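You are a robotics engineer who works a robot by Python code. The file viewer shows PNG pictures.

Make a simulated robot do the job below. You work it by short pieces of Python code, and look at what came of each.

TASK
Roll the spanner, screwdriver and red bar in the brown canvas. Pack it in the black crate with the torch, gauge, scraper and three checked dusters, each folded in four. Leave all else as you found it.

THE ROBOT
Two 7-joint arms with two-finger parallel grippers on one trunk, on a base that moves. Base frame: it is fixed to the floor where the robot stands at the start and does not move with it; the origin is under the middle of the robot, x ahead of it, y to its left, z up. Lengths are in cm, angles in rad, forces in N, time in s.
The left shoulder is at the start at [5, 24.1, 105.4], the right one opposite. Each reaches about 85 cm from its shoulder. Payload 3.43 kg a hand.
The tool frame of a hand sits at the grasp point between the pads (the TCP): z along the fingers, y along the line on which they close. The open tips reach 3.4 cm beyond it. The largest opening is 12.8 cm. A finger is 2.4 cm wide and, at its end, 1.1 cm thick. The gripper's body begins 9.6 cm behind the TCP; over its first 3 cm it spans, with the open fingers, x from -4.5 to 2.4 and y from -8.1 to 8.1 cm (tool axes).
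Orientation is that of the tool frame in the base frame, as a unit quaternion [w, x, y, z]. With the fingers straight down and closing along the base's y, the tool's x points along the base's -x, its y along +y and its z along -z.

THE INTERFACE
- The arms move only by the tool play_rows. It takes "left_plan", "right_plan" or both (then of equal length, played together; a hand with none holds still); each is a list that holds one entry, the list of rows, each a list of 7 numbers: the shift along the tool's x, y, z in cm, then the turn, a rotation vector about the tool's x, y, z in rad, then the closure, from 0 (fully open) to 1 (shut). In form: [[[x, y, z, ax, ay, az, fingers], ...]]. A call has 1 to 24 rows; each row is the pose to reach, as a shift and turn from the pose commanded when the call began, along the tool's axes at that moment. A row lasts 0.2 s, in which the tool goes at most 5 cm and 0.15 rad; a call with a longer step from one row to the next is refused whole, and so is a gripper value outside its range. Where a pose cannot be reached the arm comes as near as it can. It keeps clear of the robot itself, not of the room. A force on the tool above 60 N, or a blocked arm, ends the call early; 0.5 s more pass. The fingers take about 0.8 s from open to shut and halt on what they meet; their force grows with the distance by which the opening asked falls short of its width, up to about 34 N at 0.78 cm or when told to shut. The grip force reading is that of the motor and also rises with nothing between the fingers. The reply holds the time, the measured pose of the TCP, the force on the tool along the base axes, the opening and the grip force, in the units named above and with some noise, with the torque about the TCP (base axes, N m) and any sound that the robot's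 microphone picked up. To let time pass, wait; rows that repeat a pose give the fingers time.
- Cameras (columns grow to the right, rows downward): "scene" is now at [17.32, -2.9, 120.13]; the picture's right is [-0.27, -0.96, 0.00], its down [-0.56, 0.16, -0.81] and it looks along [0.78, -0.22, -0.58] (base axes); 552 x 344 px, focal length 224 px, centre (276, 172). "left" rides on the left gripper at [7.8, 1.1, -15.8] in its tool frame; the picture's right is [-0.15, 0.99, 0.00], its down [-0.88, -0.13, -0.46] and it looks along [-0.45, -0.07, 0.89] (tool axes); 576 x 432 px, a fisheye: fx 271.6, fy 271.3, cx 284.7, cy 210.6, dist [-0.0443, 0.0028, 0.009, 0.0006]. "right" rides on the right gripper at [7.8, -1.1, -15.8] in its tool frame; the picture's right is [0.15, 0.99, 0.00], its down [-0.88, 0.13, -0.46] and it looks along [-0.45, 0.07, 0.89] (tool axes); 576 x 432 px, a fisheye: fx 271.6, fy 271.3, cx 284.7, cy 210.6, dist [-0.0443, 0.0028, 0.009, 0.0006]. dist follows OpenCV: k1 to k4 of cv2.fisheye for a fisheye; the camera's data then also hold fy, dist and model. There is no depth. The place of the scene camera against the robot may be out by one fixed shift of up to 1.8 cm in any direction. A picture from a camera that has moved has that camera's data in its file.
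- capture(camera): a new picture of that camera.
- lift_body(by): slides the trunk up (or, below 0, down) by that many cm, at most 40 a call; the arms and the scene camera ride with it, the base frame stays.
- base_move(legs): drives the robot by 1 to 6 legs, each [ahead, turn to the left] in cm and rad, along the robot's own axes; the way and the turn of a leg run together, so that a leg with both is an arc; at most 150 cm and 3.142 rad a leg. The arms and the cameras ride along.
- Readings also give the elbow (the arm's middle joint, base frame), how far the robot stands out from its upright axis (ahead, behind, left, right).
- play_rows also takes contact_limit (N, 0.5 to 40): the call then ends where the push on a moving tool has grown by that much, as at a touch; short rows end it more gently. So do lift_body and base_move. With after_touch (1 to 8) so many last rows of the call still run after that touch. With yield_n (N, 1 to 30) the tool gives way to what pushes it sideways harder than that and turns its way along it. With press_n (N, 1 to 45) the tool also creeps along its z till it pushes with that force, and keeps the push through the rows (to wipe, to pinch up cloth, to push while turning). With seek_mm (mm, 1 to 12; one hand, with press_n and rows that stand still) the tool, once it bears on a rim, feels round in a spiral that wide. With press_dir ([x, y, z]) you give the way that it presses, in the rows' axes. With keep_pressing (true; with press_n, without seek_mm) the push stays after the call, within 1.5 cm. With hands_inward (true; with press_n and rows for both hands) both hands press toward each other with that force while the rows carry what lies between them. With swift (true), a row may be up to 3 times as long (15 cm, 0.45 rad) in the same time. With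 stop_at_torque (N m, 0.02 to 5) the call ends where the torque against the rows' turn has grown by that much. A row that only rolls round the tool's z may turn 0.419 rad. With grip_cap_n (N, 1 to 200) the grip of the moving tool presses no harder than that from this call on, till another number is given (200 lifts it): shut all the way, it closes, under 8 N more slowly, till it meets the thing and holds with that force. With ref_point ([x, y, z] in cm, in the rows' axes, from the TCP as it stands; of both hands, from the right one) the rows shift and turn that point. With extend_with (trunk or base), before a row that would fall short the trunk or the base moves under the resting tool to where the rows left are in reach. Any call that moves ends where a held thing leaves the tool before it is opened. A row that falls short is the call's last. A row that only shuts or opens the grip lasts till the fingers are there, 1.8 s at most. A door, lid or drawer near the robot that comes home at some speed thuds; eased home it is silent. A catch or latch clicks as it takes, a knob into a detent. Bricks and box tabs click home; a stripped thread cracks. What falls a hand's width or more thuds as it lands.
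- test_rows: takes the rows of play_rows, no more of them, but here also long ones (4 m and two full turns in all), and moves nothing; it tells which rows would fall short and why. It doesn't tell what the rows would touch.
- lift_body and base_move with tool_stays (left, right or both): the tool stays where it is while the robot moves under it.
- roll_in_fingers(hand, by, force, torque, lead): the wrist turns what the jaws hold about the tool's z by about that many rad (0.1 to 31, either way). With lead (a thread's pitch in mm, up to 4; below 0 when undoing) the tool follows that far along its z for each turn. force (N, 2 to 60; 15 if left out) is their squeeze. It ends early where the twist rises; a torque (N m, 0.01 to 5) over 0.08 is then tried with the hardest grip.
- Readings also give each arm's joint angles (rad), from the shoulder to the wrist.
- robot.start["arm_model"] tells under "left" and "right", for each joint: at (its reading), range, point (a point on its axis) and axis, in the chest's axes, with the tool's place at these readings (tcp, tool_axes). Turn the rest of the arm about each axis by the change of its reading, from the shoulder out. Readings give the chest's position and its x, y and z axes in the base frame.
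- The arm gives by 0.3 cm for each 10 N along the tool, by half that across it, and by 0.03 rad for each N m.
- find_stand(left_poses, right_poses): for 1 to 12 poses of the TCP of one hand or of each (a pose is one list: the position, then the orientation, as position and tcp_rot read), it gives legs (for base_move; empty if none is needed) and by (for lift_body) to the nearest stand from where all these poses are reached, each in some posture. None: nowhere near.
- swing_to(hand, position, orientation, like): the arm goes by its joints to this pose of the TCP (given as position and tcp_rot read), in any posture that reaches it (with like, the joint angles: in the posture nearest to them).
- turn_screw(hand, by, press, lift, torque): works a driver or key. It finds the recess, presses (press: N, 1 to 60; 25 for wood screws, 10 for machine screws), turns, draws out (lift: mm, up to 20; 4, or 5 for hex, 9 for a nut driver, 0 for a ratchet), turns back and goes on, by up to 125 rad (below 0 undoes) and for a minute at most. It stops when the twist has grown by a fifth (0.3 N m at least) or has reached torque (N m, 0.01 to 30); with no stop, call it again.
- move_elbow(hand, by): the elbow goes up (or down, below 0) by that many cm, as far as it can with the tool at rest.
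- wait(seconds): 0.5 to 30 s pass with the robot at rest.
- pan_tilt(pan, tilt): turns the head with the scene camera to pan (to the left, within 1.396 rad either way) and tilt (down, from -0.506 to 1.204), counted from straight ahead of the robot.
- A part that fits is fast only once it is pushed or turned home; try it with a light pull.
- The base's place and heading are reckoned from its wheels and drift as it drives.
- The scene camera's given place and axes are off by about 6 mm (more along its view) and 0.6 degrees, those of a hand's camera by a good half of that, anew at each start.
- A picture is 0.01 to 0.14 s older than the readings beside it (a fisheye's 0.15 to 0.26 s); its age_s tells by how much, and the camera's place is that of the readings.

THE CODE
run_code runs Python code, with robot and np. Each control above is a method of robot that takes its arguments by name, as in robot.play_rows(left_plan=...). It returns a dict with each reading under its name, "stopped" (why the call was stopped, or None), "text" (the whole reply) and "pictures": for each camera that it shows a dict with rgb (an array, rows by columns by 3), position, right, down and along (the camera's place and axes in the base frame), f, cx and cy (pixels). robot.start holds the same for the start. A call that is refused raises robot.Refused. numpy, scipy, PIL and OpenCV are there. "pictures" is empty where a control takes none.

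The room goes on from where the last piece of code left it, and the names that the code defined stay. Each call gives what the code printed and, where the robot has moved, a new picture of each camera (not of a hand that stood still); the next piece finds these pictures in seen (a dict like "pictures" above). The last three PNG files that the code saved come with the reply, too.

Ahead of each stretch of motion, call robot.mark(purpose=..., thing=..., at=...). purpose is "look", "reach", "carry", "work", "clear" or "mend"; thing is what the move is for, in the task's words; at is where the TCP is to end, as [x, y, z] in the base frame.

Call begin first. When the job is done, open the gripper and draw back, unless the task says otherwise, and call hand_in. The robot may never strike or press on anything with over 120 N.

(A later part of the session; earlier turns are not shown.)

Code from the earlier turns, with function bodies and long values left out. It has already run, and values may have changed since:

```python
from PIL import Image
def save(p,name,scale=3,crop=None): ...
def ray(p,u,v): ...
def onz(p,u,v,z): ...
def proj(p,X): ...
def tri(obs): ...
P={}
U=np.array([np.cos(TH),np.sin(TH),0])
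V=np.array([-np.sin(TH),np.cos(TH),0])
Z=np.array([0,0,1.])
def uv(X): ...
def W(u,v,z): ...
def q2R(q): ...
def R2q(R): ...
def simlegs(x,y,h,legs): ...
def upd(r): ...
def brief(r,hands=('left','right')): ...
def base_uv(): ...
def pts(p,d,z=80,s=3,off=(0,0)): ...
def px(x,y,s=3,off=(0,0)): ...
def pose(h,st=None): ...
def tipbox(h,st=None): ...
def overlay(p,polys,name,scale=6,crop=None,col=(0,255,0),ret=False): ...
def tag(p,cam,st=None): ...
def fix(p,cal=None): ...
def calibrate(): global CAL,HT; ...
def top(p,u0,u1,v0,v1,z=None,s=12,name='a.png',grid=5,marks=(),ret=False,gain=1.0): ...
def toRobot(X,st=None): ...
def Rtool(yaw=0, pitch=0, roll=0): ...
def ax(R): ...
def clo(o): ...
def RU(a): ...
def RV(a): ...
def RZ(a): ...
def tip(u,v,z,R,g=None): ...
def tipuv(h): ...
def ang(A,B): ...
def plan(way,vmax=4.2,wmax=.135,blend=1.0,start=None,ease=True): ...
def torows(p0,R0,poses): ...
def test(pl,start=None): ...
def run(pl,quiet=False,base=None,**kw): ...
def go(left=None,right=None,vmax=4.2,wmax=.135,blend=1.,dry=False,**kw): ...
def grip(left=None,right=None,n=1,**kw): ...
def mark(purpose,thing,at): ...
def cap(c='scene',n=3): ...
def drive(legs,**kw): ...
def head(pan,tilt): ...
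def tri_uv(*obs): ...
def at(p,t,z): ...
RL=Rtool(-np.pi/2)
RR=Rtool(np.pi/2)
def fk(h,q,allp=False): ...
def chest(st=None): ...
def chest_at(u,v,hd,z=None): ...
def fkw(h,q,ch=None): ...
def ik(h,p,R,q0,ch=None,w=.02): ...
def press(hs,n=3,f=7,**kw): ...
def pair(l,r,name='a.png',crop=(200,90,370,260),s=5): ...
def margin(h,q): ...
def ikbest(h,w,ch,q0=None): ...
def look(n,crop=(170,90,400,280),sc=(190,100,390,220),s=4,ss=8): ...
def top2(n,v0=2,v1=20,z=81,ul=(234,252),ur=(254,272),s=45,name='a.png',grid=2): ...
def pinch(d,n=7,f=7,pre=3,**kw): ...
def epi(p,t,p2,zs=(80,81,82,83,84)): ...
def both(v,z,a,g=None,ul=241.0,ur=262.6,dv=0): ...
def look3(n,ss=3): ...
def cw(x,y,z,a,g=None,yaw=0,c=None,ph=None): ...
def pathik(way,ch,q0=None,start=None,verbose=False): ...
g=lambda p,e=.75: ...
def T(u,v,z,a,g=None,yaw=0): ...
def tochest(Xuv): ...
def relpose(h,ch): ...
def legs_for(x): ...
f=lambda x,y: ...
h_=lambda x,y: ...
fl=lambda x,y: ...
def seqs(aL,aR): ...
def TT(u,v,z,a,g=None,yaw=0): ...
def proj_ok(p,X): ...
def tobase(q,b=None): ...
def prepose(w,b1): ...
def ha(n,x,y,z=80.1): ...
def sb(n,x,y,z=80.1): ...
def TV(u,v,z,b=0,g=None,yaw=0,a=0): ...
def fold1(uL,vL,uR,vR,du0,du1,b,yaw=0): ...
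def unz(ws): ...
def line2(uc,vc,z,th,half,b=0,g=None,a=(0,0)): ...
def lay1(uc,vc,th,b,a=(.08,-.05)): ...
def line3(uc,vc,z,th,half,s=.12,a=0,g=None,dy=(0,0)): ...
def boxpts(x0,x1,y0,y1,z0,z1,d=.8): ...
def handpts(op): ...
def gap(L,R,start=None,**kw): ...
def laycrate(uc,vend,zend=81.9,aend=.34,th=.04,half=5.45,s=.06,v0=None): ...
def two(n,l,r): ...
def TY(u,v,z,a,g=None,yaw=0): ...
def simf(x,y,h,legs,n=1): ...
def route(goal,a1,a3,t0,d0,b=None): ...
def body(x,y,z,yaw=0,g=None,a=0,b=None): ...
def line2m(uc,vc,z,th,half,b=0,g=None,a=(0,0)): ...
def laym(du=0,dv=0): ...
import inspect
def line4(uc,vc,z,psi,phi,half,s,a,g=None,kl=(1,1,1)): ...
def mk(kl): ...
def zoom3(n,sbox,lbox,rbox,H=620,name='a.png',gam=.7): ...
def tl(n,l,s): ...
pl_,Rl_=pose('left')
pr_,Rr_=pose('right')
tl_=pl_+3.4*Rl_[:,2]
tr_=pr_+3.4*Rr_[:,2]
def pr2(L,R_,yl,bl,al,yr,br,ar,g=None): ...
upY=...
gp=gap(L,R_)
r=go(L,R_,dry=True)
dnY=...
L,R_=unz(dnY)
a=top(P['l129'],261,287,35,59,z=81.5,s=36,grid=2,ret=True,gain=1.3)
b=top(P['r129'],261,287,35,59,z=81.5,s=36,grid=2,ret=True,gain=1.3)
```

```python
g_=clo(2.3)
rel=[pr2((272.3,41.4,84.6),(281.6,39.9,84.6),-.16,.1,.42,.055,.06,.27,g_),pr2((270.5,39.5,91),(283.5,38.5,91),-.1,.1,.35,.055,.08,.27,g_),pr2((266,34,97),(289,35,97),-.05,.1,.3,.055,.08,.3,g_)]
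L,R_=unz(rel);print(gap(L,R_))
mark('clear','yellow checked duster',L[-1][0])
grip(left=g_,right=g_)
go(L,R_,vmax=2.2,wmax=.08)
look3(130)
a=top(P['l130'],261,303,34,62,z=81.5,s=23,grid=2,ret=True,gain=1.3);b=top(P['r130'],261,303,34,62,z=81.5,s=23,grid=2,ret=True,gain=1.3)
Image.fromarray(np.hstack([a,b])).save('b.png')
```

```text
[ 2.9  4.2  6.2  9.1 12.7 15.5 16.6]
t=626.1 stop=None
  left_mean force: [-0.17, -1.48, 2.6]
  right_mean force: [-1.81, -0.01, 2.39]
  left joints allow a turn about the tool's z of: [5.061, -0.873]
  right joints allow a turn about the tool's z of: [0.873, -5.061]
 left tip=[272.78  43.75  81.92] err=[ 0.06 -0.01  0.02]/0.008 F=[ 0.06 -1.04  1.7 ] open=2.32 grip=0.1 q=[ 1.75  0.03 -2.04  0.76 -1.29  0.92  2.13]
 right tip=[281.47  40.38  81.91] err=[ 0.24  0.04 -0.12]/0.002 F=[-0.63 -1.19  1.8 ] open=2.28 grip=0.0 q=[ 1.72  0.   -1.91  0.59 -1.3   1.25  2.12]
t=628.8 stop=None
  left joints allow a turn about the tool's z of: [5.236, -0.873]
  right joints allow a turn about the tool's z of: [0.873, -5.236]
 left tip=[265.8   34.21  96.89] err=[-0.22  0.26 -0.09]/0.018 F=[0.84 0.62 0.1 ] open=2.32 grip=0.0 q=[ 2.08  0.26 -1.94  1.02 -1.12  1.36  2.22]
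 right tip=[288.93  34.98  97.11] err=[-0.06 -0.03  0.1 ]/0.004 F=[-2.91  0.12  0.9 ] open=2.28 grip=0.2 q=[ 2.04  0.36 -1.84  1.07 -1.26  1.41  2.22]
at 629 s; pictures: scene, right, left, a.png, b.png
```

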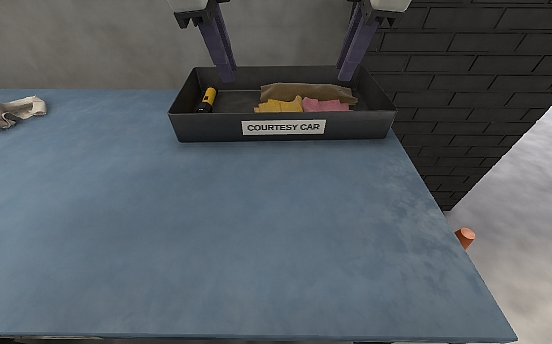

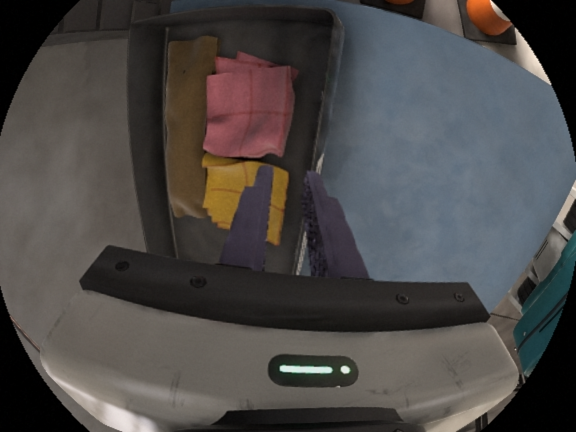

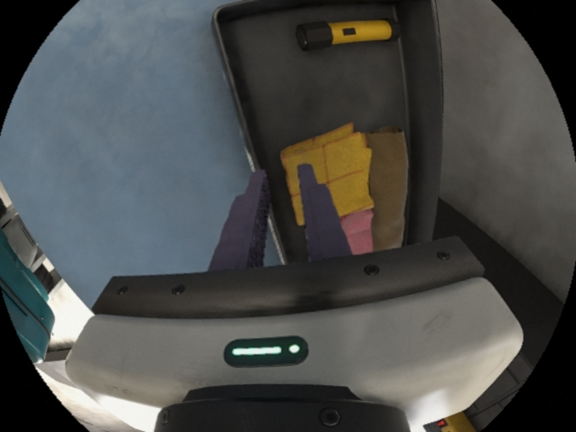

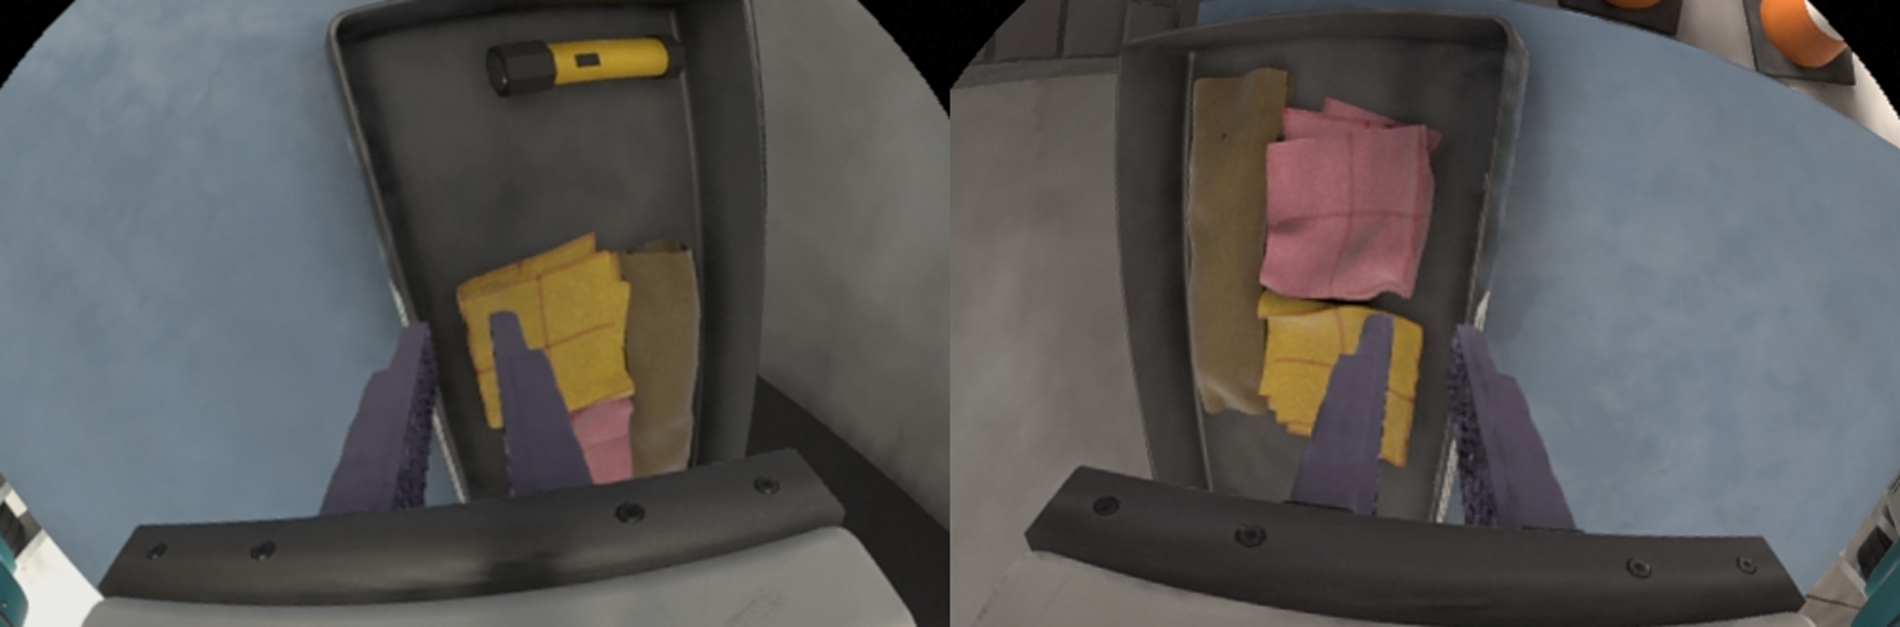

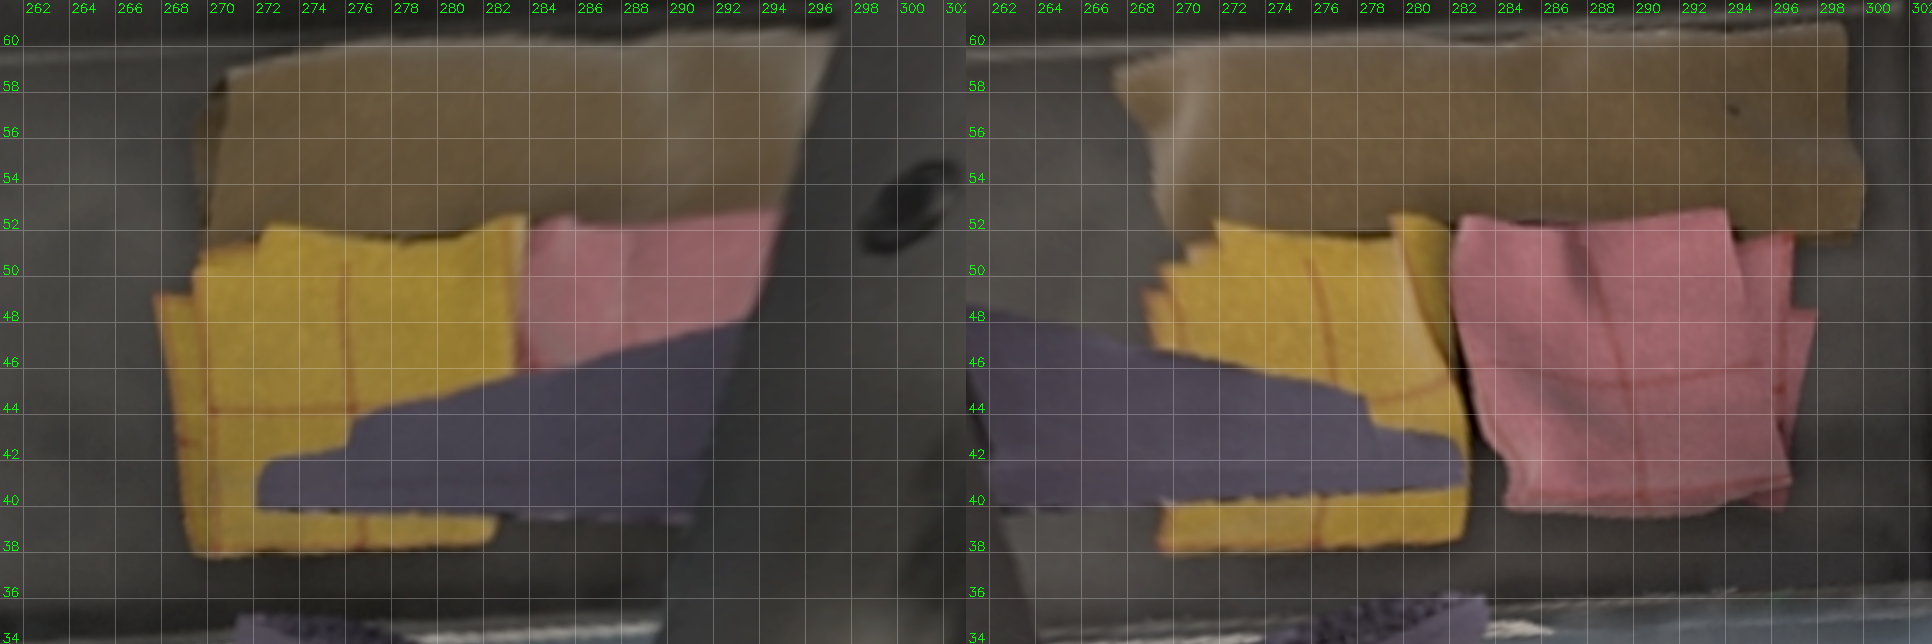

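```python
a=top(P['l120'],184,214,27,57,z=81.5,s=31,grid=2,ret=True,gain=1.0);b=top(P['r120'],184,214,27,57,z=81.5,s=31,grid=2,ret=True,gain=1.0)
Image.fromarray(np.hstack([a,b])).save('a.png')
print([k for k in P if k[0]=='s'][-40:])
print(two(120,(757,262),(1123,318)),two(120,(808,208),(1080,355)),two(120,(838,185),(1060,370)),two(120,(842,381),(1018,166)))
```

```text
['s91', 's92', 's93', 's94', 's95', 's96', 's97', 's98', 's99', 's100', 's101', 's102', 's103', 's104', 's105', 's106', 's107', 's108', 's109', 's110', 's111', 's112', 's113', 's114', 's115', 's116', 's117', 's118', 's119', 's120', 's121', 's122', 's123', 's124', 's125', 's126', 's127', 's128', 's129', 's130']
(array([195.42,  32.01,  81.  ]), array([0.08, 0.08])) (array([191.24,  37.22,  80.69]), array([0.08, 0.08])) (array([189.23,  40.24,  80.69]), array([0.3, 0.3])) (array([207.58,  43.56,  80.65]), array([0.3, 0.3]))
at 629 s; pictures: a.png
```

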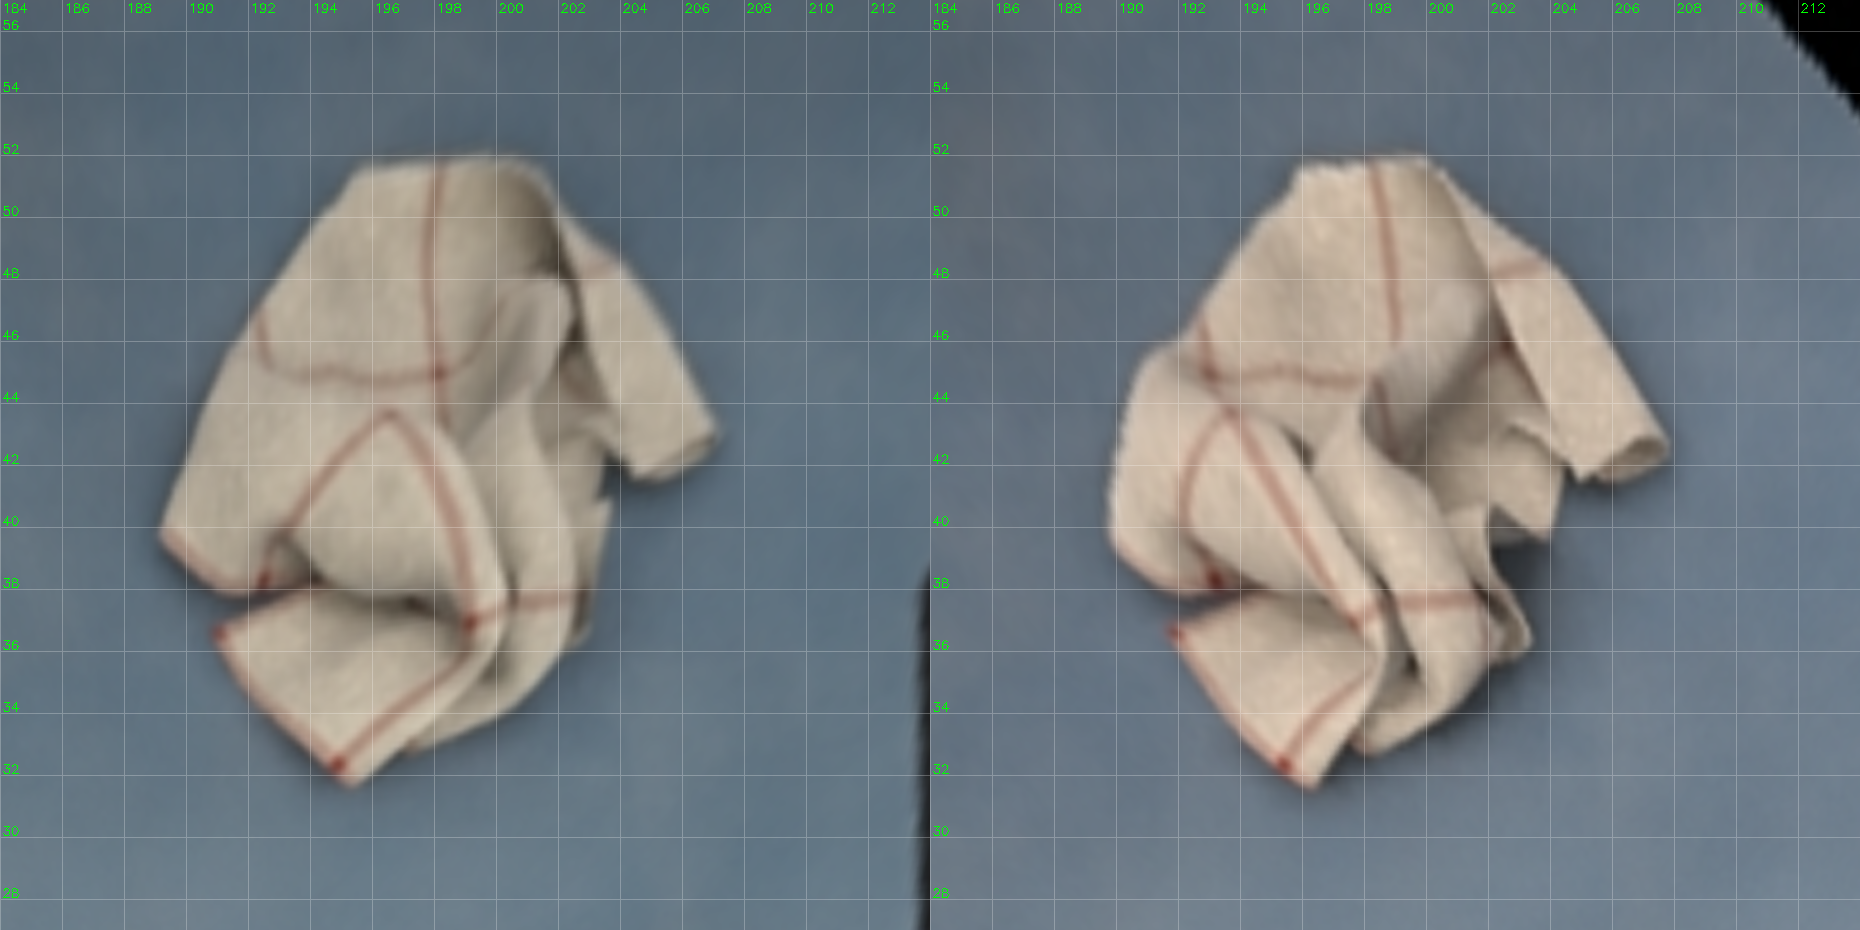

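```python
S1=np.array([212,-32.5,1.15]);ch1=chest_at(*S1)
trL=tip(198,12,100,RZ(.32)@RU(.1)@RL,clo(4.2));trR=T(236,10,100,.7,clo(4),yaw=.1)
wl,wr=prepose(trL,S1),prepose(trR,S1)
print(uv(wl[0]),uv(wr[0]));print(gap([wl],[wr]));go([wl],[wr],dry=True)
o=pathik({'left':[wl],'right':[wr]},chest_at(*base_uv()));print(o)
q0={h:o[h][3] for h in o}
Ls=[tip(193.8,33,92,RZ(.32)@RL,.7),tip(193.8,36,80.4,RZ(.32)@RL,.7),tip(196,34,98,RZ(-.2)@RL,1),T(206,30,112,.6,1,yaw=.4),T(216,28,117,1.0,1)]
Rs=[trR]*4+[T(216,20,94,1.25,.7)]
l2=[line2(228,12,110,np.pi/2,11.8,.3,1,(.3,.3)),line2(234,9,106,np.pi/2,11.8,-.5,1),line2(208,9,82,np.pi/2,11.8,-.4,1),line2(219,9,92,np.pi/2,11.8,0,1),line2(231,9,81.3,np.pi/2,11.8,.3,1)]
print(line2(234,9,106,np.pi/2,11.8,-.5,1)[0][1][:,2]@np.stack([U,V,Z],1))
import functools
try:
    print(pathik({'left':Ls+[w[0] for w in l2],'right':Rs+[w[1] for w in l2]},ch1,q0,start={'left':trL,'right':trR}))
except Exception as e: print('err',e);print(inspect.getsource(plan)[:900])
route(S1,-14,10,-1.5,-55)
```

```text
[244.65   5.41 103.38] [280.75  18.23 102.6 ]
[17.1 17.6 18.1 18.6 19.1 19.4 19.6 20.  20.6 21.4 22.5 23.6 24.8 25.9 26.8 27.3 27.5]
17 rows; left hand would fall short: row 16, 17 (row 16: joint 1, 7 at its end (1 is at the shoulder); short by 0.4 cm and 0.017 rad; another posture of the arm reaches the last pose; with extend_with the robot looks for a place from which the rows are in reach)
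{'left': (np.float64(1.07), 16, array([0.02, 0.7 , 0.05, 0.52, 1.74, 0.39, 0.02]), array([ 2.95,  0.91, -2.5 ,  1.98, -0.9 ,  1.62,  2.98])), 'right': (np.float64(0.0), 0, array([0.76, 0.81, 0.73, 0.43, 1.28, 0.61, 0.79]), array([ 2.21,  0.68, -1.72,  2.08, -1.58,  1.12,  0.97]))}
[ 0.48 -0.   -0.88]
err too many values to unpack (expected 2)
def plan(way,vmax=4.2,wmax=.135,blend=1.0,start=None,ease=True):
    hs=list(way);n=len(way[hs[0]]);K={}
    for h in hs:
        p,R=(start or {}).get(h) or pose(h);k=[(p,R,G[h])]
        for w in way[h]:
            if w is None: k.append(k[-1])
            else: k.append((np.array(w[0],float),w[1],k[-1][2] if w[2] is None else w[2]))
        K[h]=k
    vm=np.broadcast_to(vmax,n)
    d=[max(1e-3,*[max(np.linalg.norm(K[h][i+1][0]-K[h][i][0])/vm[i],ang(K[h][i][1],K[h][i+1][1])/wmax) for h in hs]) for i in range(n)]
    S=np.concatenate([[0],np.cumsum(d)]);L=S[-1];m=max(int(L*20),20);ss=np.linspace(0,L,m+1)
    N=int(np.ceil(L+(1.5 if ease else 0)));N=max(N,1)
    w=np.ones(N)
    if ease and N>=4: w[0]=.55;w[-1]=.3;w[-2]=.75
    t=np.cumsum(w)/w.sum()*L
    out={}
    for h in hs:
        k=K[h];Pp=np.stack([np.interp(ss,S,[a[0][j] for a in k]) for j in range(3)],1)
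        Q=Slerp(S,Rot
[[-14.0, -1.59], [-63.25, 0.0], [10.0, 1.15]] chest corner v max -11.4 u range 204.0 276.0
at 629 s; pictures: scene
```

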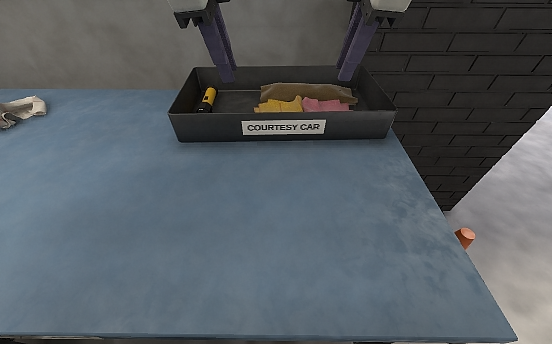

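```python
trL=tip(200,13,100,RZ(-.1)@RU(.1)@RL,clo(4.2))
wl,wr=prepose(trL,S1),prepose(trR,S1)
go([wl],[wr],dry=True)
o=pathik({'left':[wl],'right':[wr]},chest_at(*base_uv()));print(o)
q0={h:o[h][3] for h in o}
st={'left':trL[:2],'right':trR[:2]}
LL=Ls+[w[0] for w in l2];RR_=Rs+[w[1] for w in l2]
for i in range(len(LL)):
    o=pathik({'left':[LL[i]],'right':[RR_[i]]},ch1,q0,start=st);q0={h:o[h][3] for h in o};st={'left':LL[i][:2],'right':RR_[i][:2]}
    print(i,[(o[h][0],o[h][2].min(),int(o[h][2].argmin()),o[h][3]) for h in o])
```

```text
17 rows; every row is in reach
{'left': (np.float64(0.0), 1, array([0.35, 0.7 , 0.51, 0.53, 1.74, 0.26, 0.25]), array([ 2.61,  1.05, -2.06,  1.99, -1.05,  1.75,  2.76])), 'right': (np.float64(0.0), 0, array([0.76, 0.81, 0.73, 0.43, 1.28, 0.61, 0.79]), array([ 2.21,  0.68, -1.72,  2.08, -1.58,  1.12,  0.97]))}
0 [(np.float64(0.0), np.float64(0.26), 5, array([ 2.21,  0.88, -2.2 ,  1.17, -1.17,  1.62,  2.49])), (np.float64(0.0), np.float64(0.43), 3, array([ 2.21,  0.68, -1.72,  2.08, -1.58,  1.12,  0.97]))]
1 [(np.float64(0.0), np.float64(0.34), 2, array([ 1.96,  0.85, -2.22,  1.09, -1.18,  1.39,  2.43])), (np.float64(0.0), np.float64(0.43), 3, array([ 2.21,  0.68, -1.72,  2.08, -1.58,  1.12,  0.97]))]
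2 [(np.float64(0.0), np.float64(0.25), 5, array([ 2.21,  0.74, -2.12,  0.96, -1.15,  1.76,  1.92])), (np.float64(0.0), np.float64(0.43), 3, array([ 2.21,  0.68, -1.72,  2.08, -1.58,  1.12,  0.97]))]
3 [(np.float64(0.0), np.float64(0.24), 5, array([ 2.51,  0.54, -2.04,  1.41, -1.43,  1.75,  1.45])), (np.float64(0.0), np.float64(0.43), 3, array([ 2.21,  0.68, -1.72,  2.08, -1.58,  1.12,  0.97]))]
4 [(np.float64(0.0), np.float64(0.28), 5, array([ 2.59,  0.49, -1.98,  1.72, -1.69,  1.52,  1.48])), (np.float64(0.0), np.float64(0.2), 4, array([ 1.9 , -0.1 , -1.87,  1.93, -2.66,  1.39,  1.96]))]
5 [(np.float64(1.06), np.float64(0.02), 1, array([ 2.17, -0.38, -2.35,  0.14, -0.97,  1.99,  0.7 ])), (np.float64(0.0), np.float64(0.31), 4, array([ 2.09,  0.5 , -1.18,  1.75, -1.06,  1.65,  1.1 ]))]
6 [(np.float64(4.36), np.float64(0.02), 3, array([ 2.05, -0.18, -2.06,  0.05, -0.58,  1.84,  0.78])), (np.float64(0.0), np.float64(0.02), 5, array([ 2.43,  0.11, -1.67,  1.6 , -1.  ,  1.99,  0.96]))]
7 [(np.float64(14.37), np.float64(0.02), 2, array([ 1.58,  0.27, -2.55,  0.05, -0.2 ,  1.99,  0.15])), (np.float64(5.21), np.float64(0.02), 1, array([ 1.75, -0.38, -1.57,  1.57, -1.44,  1.71,  1.52]))]
8 [(np.float64(14.05), np.float64(0.02), 2, array([ 2.38,  0.27, -2.46,  1.39, -0.66,  1.29,  1.03])), (np.float64(3.49), np.float64(0.02), 1, array([ 1.88,  0.05, -1.39,  1.79, -1.23,  1.69,  1.37]))]
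9 [(np.float64(0.0), np.float64(0.02), 1, array([ 1.72, -0.38, -2.47,  0.26, -0.78,  1.74,  0.95])), (np.float64(0.0), np.float64(0.35), 5, array([ 1.52,  0.66, -1.45,  2.05, -1.39,  1.43,  0.96]))]
at 629 s; pictures: scene
```

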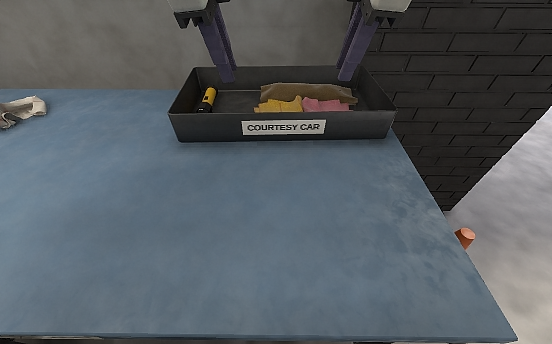

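```python
def seqtest(S,LL,RR_,q0,st,show=False):
    ch=chest_at(*S);out=[]
    for i in range(len(LL)):
        o=pathik({'left':[LL[i]],'right':[RR_[i]]},ch,q0,start=st);q0={h:o[h][3] for h in o};st={'left':LL[i][:2],'right':RR_[i][:2]}
        out.append(' '.join('%.1f/%.2f/%d'%(o[h][0],o[h][2].min(),o[h][2].argmin()+1) for h in o))
        if show: print(i,out[-1],q0)
    return out
o=pathik({'left':[wl],'right':[wr]},chest_at(*base_uv()));qT={h:o[h][3] for h in o}
for S,uf,th in(((212,-32.5,1.15),228,np.pi/2),((215,-32.5,1.2),229,np.pi/2),((212,-32.5,1.15),228,np.pi/2+.25)):
    n=np.array([np.sin(th),-np.cos(th)])
    f=lambda d,z,b,a=(0,0):line2(uf+d*n[0],10+d*n[1],z,th,11.8,b,1,a)
    l2=[f(-2,108,-.3,(.5,.5)),f(4,105,-.5,(.2,.1)),f(-16,91,-.15,(.1,0)),f(-9,91,0),f(-1,81.3,.2)]
    print(S,th,seqtest(S,Ls+[w[0] for w in l2],Rs+[w[1] for w in l2],qT,{'left':trL[:2],'right':trR[:2]}))
```

```text
(212, -32.5, 1.15) 1.5707963267948966 ['0.0/0.26/6 0.0/0.43/4', '0.0/0.34/3 0.0/0.43/4', '0.0/0.25/6 0.0/0.43/4', '0.0/0.24/6 0.0/0.43/4', '0.0/0.28/6 0.0/0.20/5', '0.0/0.39/1 0.0/0.11/6', '0.0/0.62/1 0.0/0.02/6', '0.0/0.58/6 0.0/0.05/6', '0.0/0.44/6 0.0/0.19/2', '0.0/0.40/6 0.0/0.51/4']
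(215, -32.5, 1.2) 1.5707963267948966 ['0.0/0.26/6 0.0/0.39/4', '0.0/0.36/3 0.0/0.39/4', '0.0/0.24/6 0.0/0.39/4', '0.0/0.25/6 0.0/0.39/4', '0.0/0.31/6 0.0/0.23/2', '0.0/0.38/1 0.0/0.10/6', '0.0/0.62/1 0.0/0.02/6', '0.0/0.59/6 0.0/0.05/6', '0.0/0.45/6 0.0/0.17/2', '0.0/0.41/2 0.0/0.48/4']
(212, -32.5, 1.15) 1.8207963267948966 ['0.0/0.26/6 0.0/0.43/4', '0.0/0.34/3 0.0/0.43/4', '0.0/0.25/6 0.0/0.43/4', '0.0/0.24/6 0.0/0.43/4', '0.0/0.28/6 0.0/0.20/5', '0.0/0.38/1 0.0/0.29/6', '0.0/0.55/6 0.0/0.04/6', '0.0/0.55/4 0.0/0.06/6', '0.0/0.46/6 0.0/0.33/2', '0.0/0.41/6 0.0/0.46/6']
at 629 s; pictures: none, as the robot has not moved
```

```python
S1=np.array([213,-32.3,1.17])
wl,wr=prepose(trL,S1),prepose(trR,S1)
r=go([wl],[wr],dry=True)
if 'every row' in r['text']:
    mark('reach','white checked duster',W(193.8,36,83.8))
    r=go([wl],[wr])
    if not r['stopped']:
        drive(route(S1,-14,10,-1.5,-55))
    look3(131)
```

```text
17 rows; every row is in reach
t=632.8 stop=None
  left joints allow a turn about the tool's z of: [5.76, -0.349]
  right joints allow a turn about the tool's z of: [1.92, -4.014]
 left tip=[245.83   7.37 100.04] err=[ 0.16 -0.06  0.04]/0.006 F=[0.93 0.66 0.4 ] open=4.12 grip=0.1 q=[ 2.63  1.04 -2.08  1.98 -1.05  1.75  2.73]
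 right tip=[279.74  19.43  99.95] err=[-0.03 -0.01 -0.05]/0.002 F=[-2.6   1.61  2.8 ] open=4.00 grip=0.1 q=[ 2.21  0.67 -1.73  2.09 -1.58  1.12  1.  ]
[[-14.0, -1.59], [-62.18, 0.0], [10.0, 1.17]] chest corner v max -11.4 u range 205.0 276.0
t=643.2 stop=None
base [213.13 -33.89   1.19] [51.0, 28.0, 57.0, 48.0]
at 643 s; pictures: scene, right, left, b.png, a.png
```

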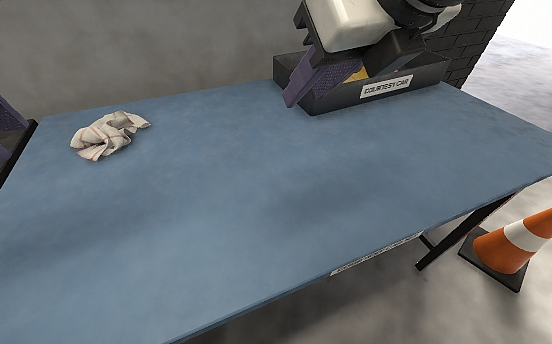

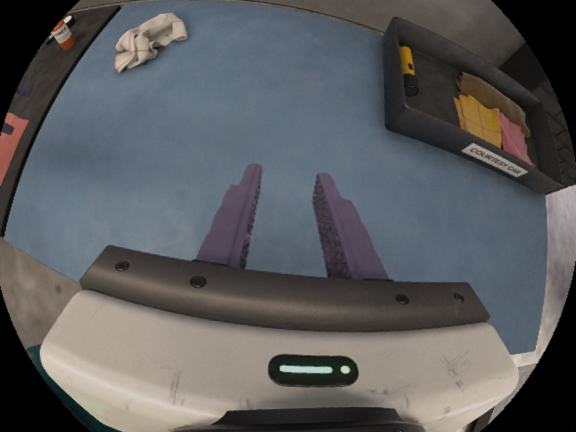

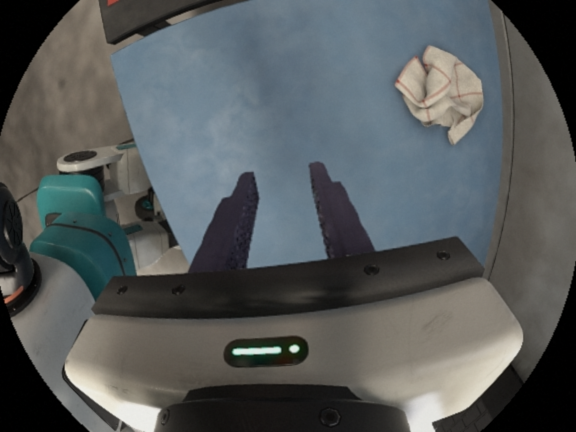

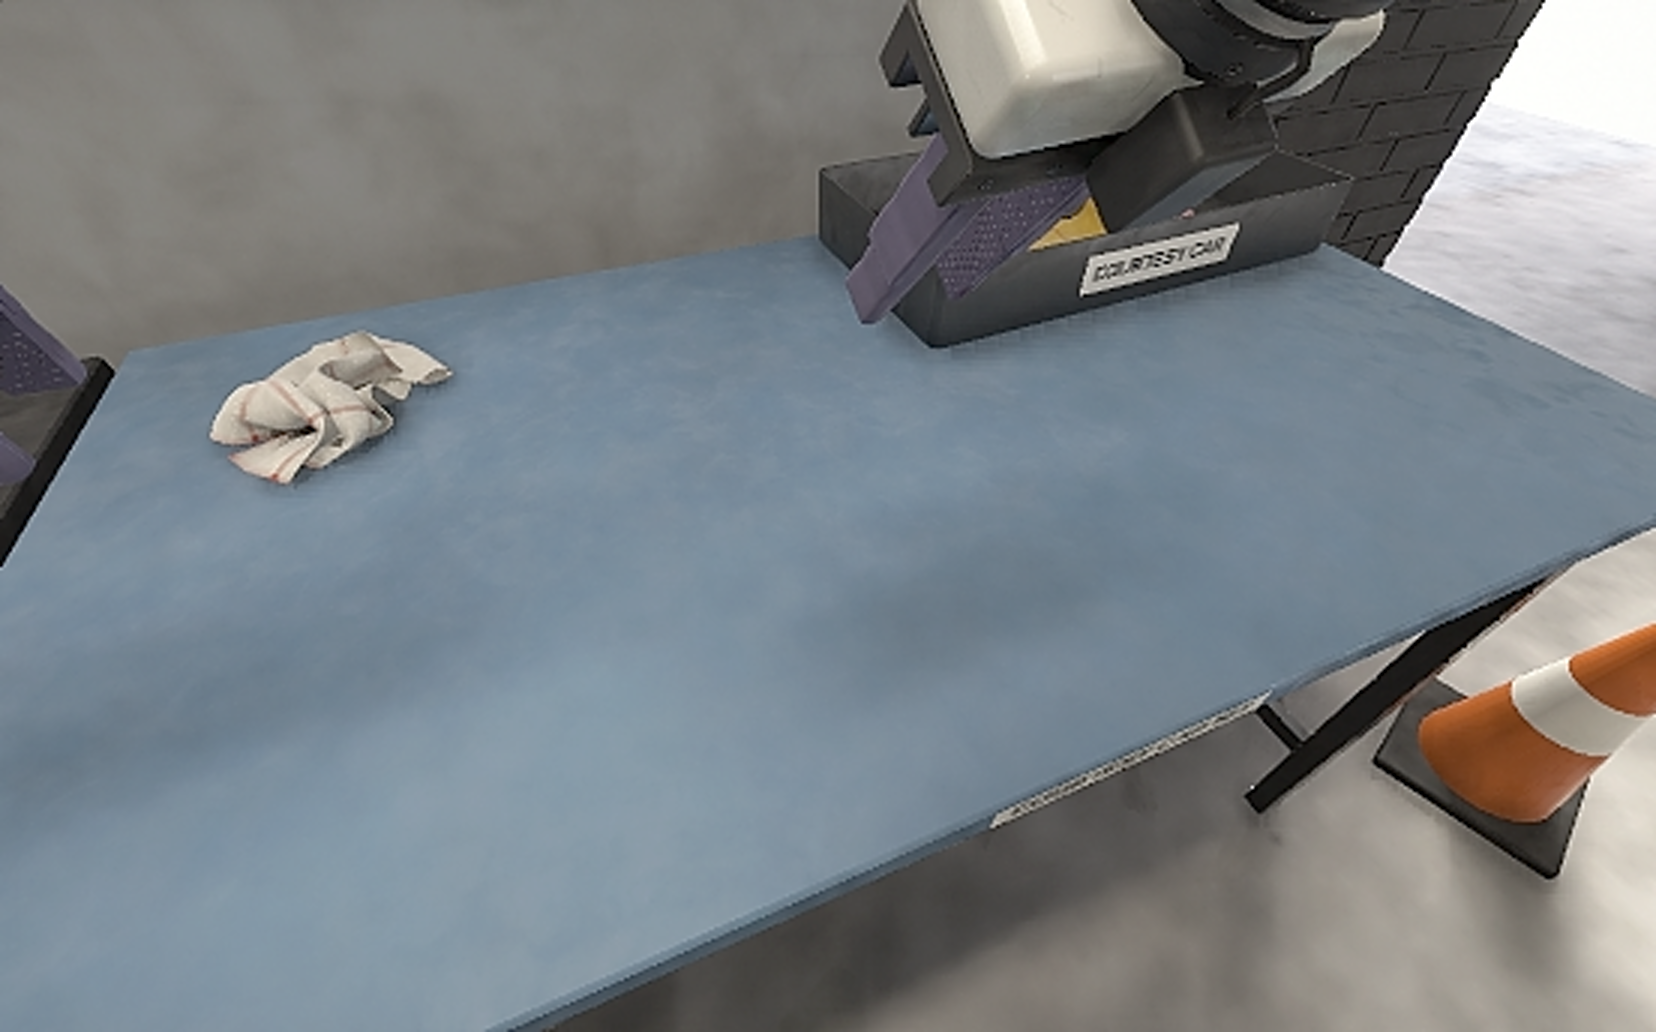

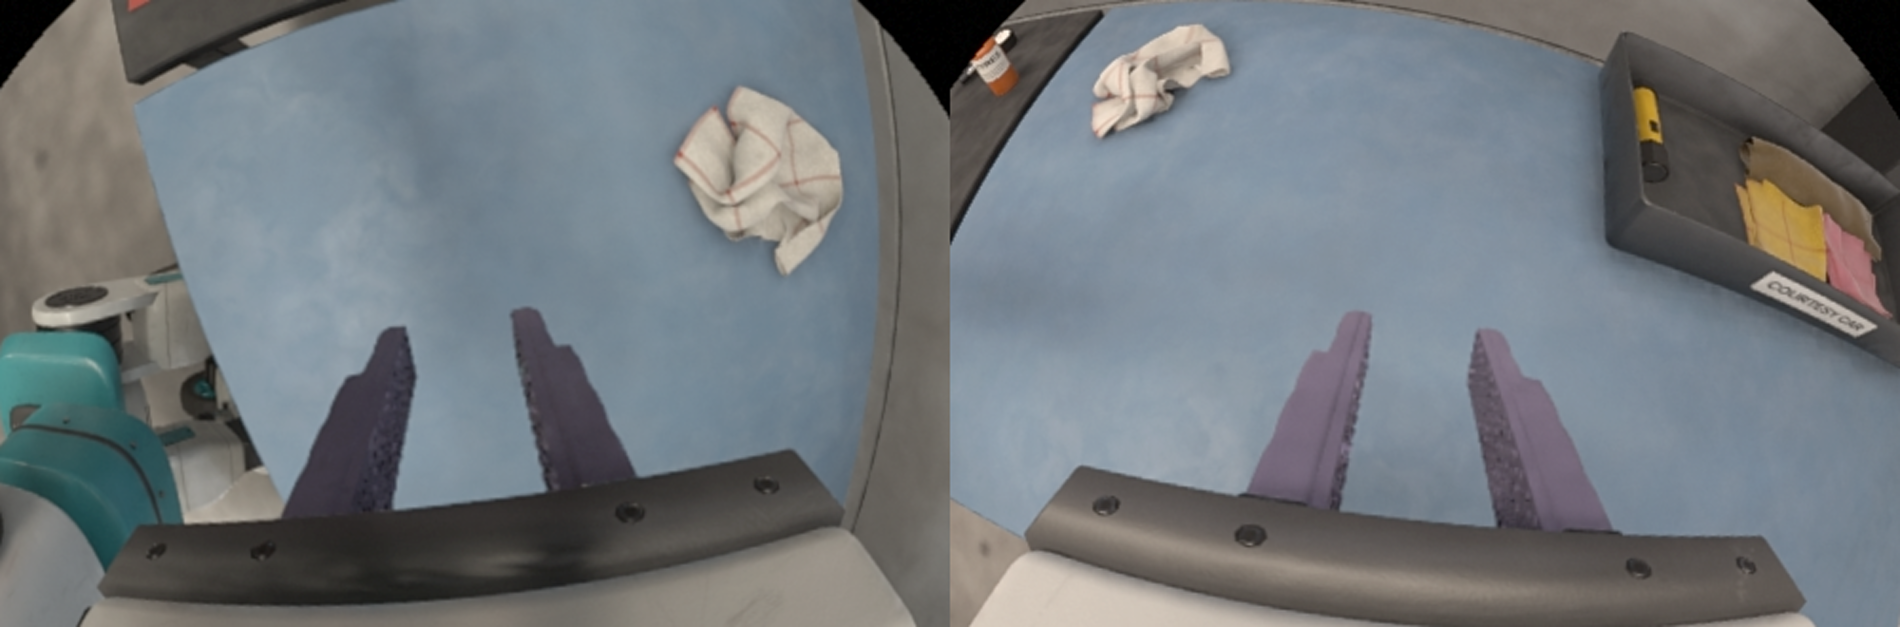

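```python
def ls(n,l,s): return tri_uv((P['l%s'%n],(40+l[0]/1.9,l[1]/1.9)),(P['s%s'%n],px(*s,3,(0,0))))
def rs(n,r,s): return tri_uv((P['r%s'%n],(40+(r[0]-950)/1.9,r[1]/1.9)),(P['s%s'%n],px(*s,3,(0,0))))
A=ls(131,(715,106),(227,459));E=ls(131,(678,158),(276,479));print(A,E)
print('bench edge',sb(131,600,985,80),sb(131,1500,580,80),'crate',sb(131,941,252,88.2))
c=(A[0]+E[0])/2+[.9,.4,0]
w=tip(c[0],c[1]-.3,87,RZ(.32)@RU(.04)@RL,clo(4))
r=go([w],None,dry=True)
if 'every row' in r['text']:
    go([w],None)
    look3(132)
    top(P['l132'],184,208,29,47,z=81,s=50,grid=2,name='b.png')
```

```text
(array([190.4 ,  37.24,  80.44]), array([0.19, 0.19])) (array([194.78,  32.32,  80.95]), array([0.12, 0.12]))
bench edge [212.92  -9.09  80.  ] [273.27  -7.98  80.  ] crate [252.05  34.88  88.2 ]
9 rows; every row is in reach
t=645.5 stop=None
  left joints allow a turn about the tool's z of: [5.411, -0.698]
 left tip=[193.48  34.87  86.99] err=[-0.   -0.02 -0.01]/0.003 F=[1.49 0.01 1.  ] open=4.12 grip=0.1 q=[ 2.04  0.81 -2.15  1.04 -1.21  1.51  2.41]
at 645 s; pictures: scene, left, a.png, b.png
```

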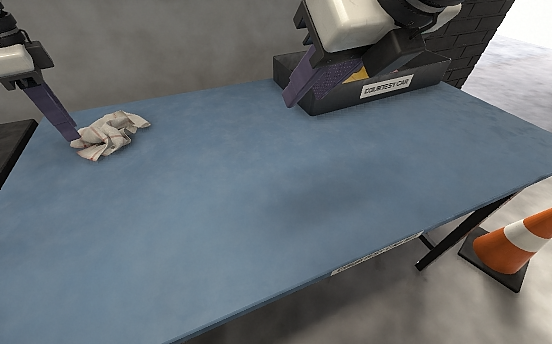

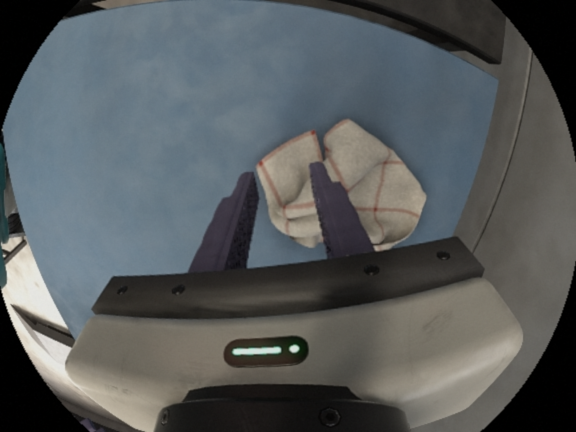

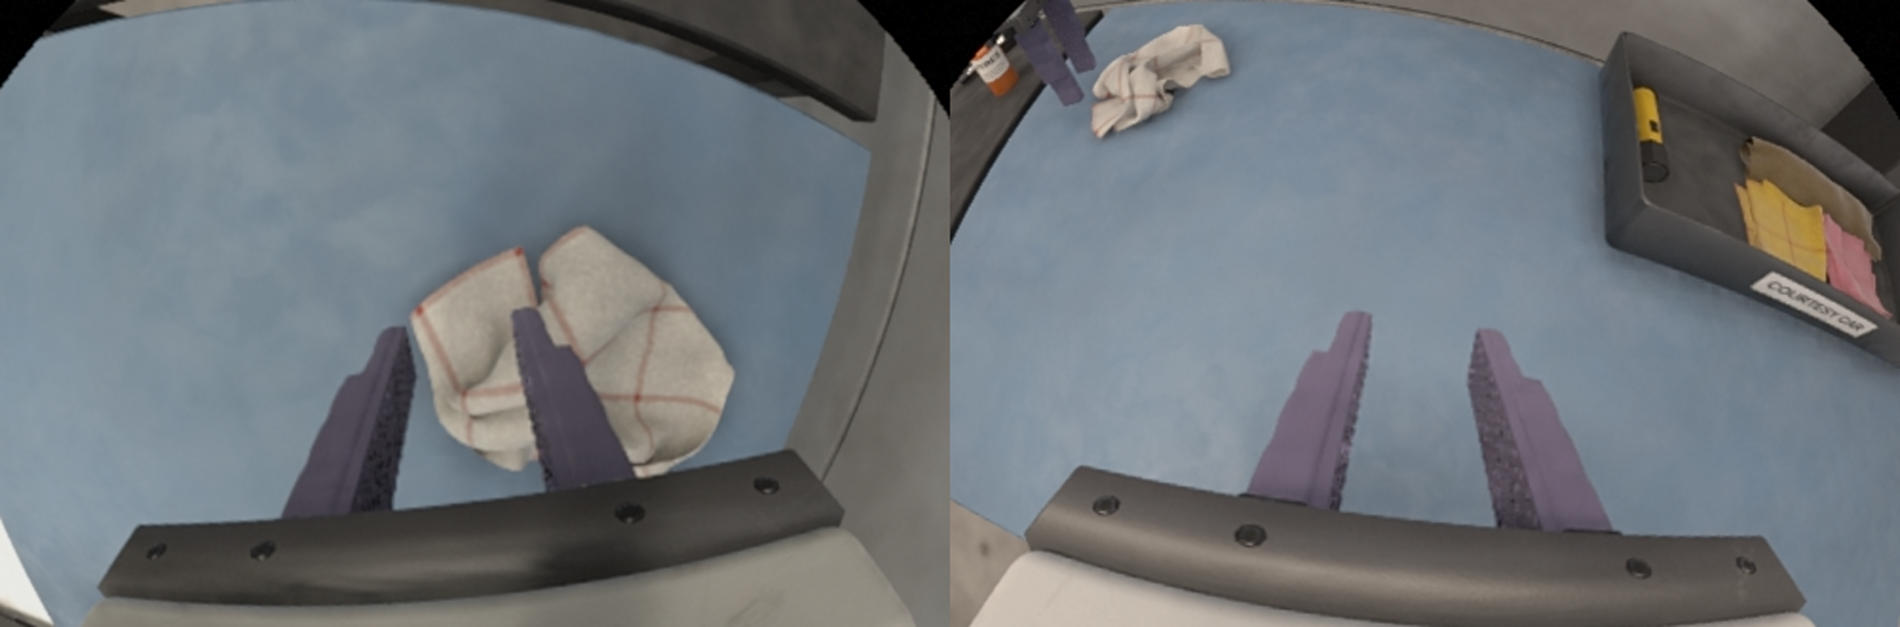

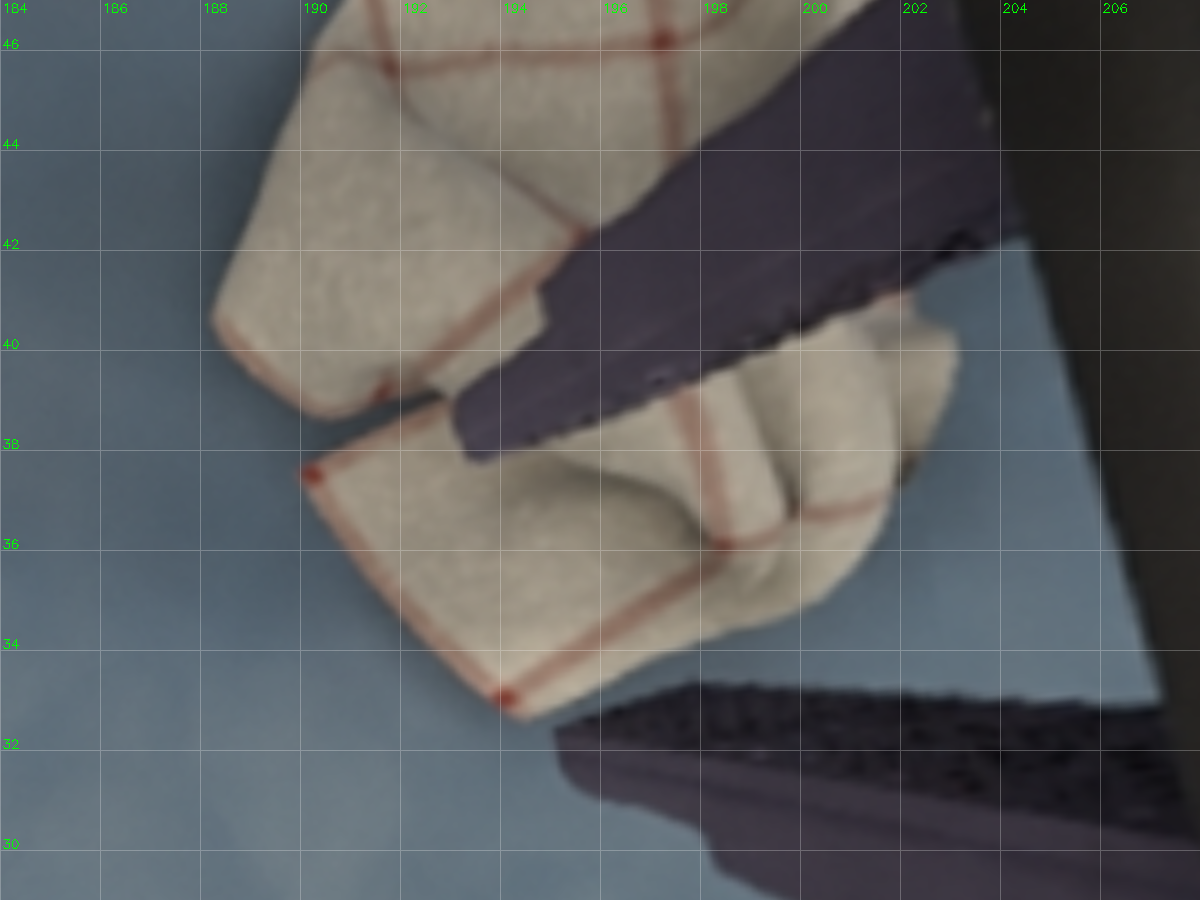

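```python
Rp=RZ(.5)@RL
ws=[tip(192.9,35.7,83,Rp,clo(3.7)),tip(192.85,35.85,80.45,Rp,clo(3.7))]
r=go(ws,None,dry=True)
if 'every row' in r['text']:
    mark('reach','white checked duster',ws[-1][0])
    go(ws,None,vmax=1.5)
    mark('work','white checked duster',ws[-1][0])
    pinch({'left':(0,0,0)},f=8,grip_cap_n=30)
    look3(133)
```

```text
4 rows; every row is in reach
t=647.3 stop=None
  left joints allow a turn about the tool's z of: [5.411, -0.524]
 left tip=[192.85  35.88  80.47] err=[0.   0.03 0.02]/0.002 F=[ 1.01 -1.02  0.7 ] open=3.72 grip=0.0 q=[ 1.88  0.78 -2.15  0.93 -1.18  1.43  2.51]
t=651.4 stop=None
  left_mean force: [1.13, -1.34, 7.3]
  right_mean force: [-2.28, 1.28, -1.08]
  left joints allow a turn about the tool's z of: [5.411, -0.524]
 left tip=[192.98  35.93  80.28] err=[ 0.09  0.03 -0.19]/0.011 F=[ 1.54 -1.04  7.7 ] open=0.24 grip=33.9 q=[ 1.88  0.79 -2.15  0.94 -1.18  1.41  2.51]
at 651 s; pictures: scene, left, b.png, a.png
```

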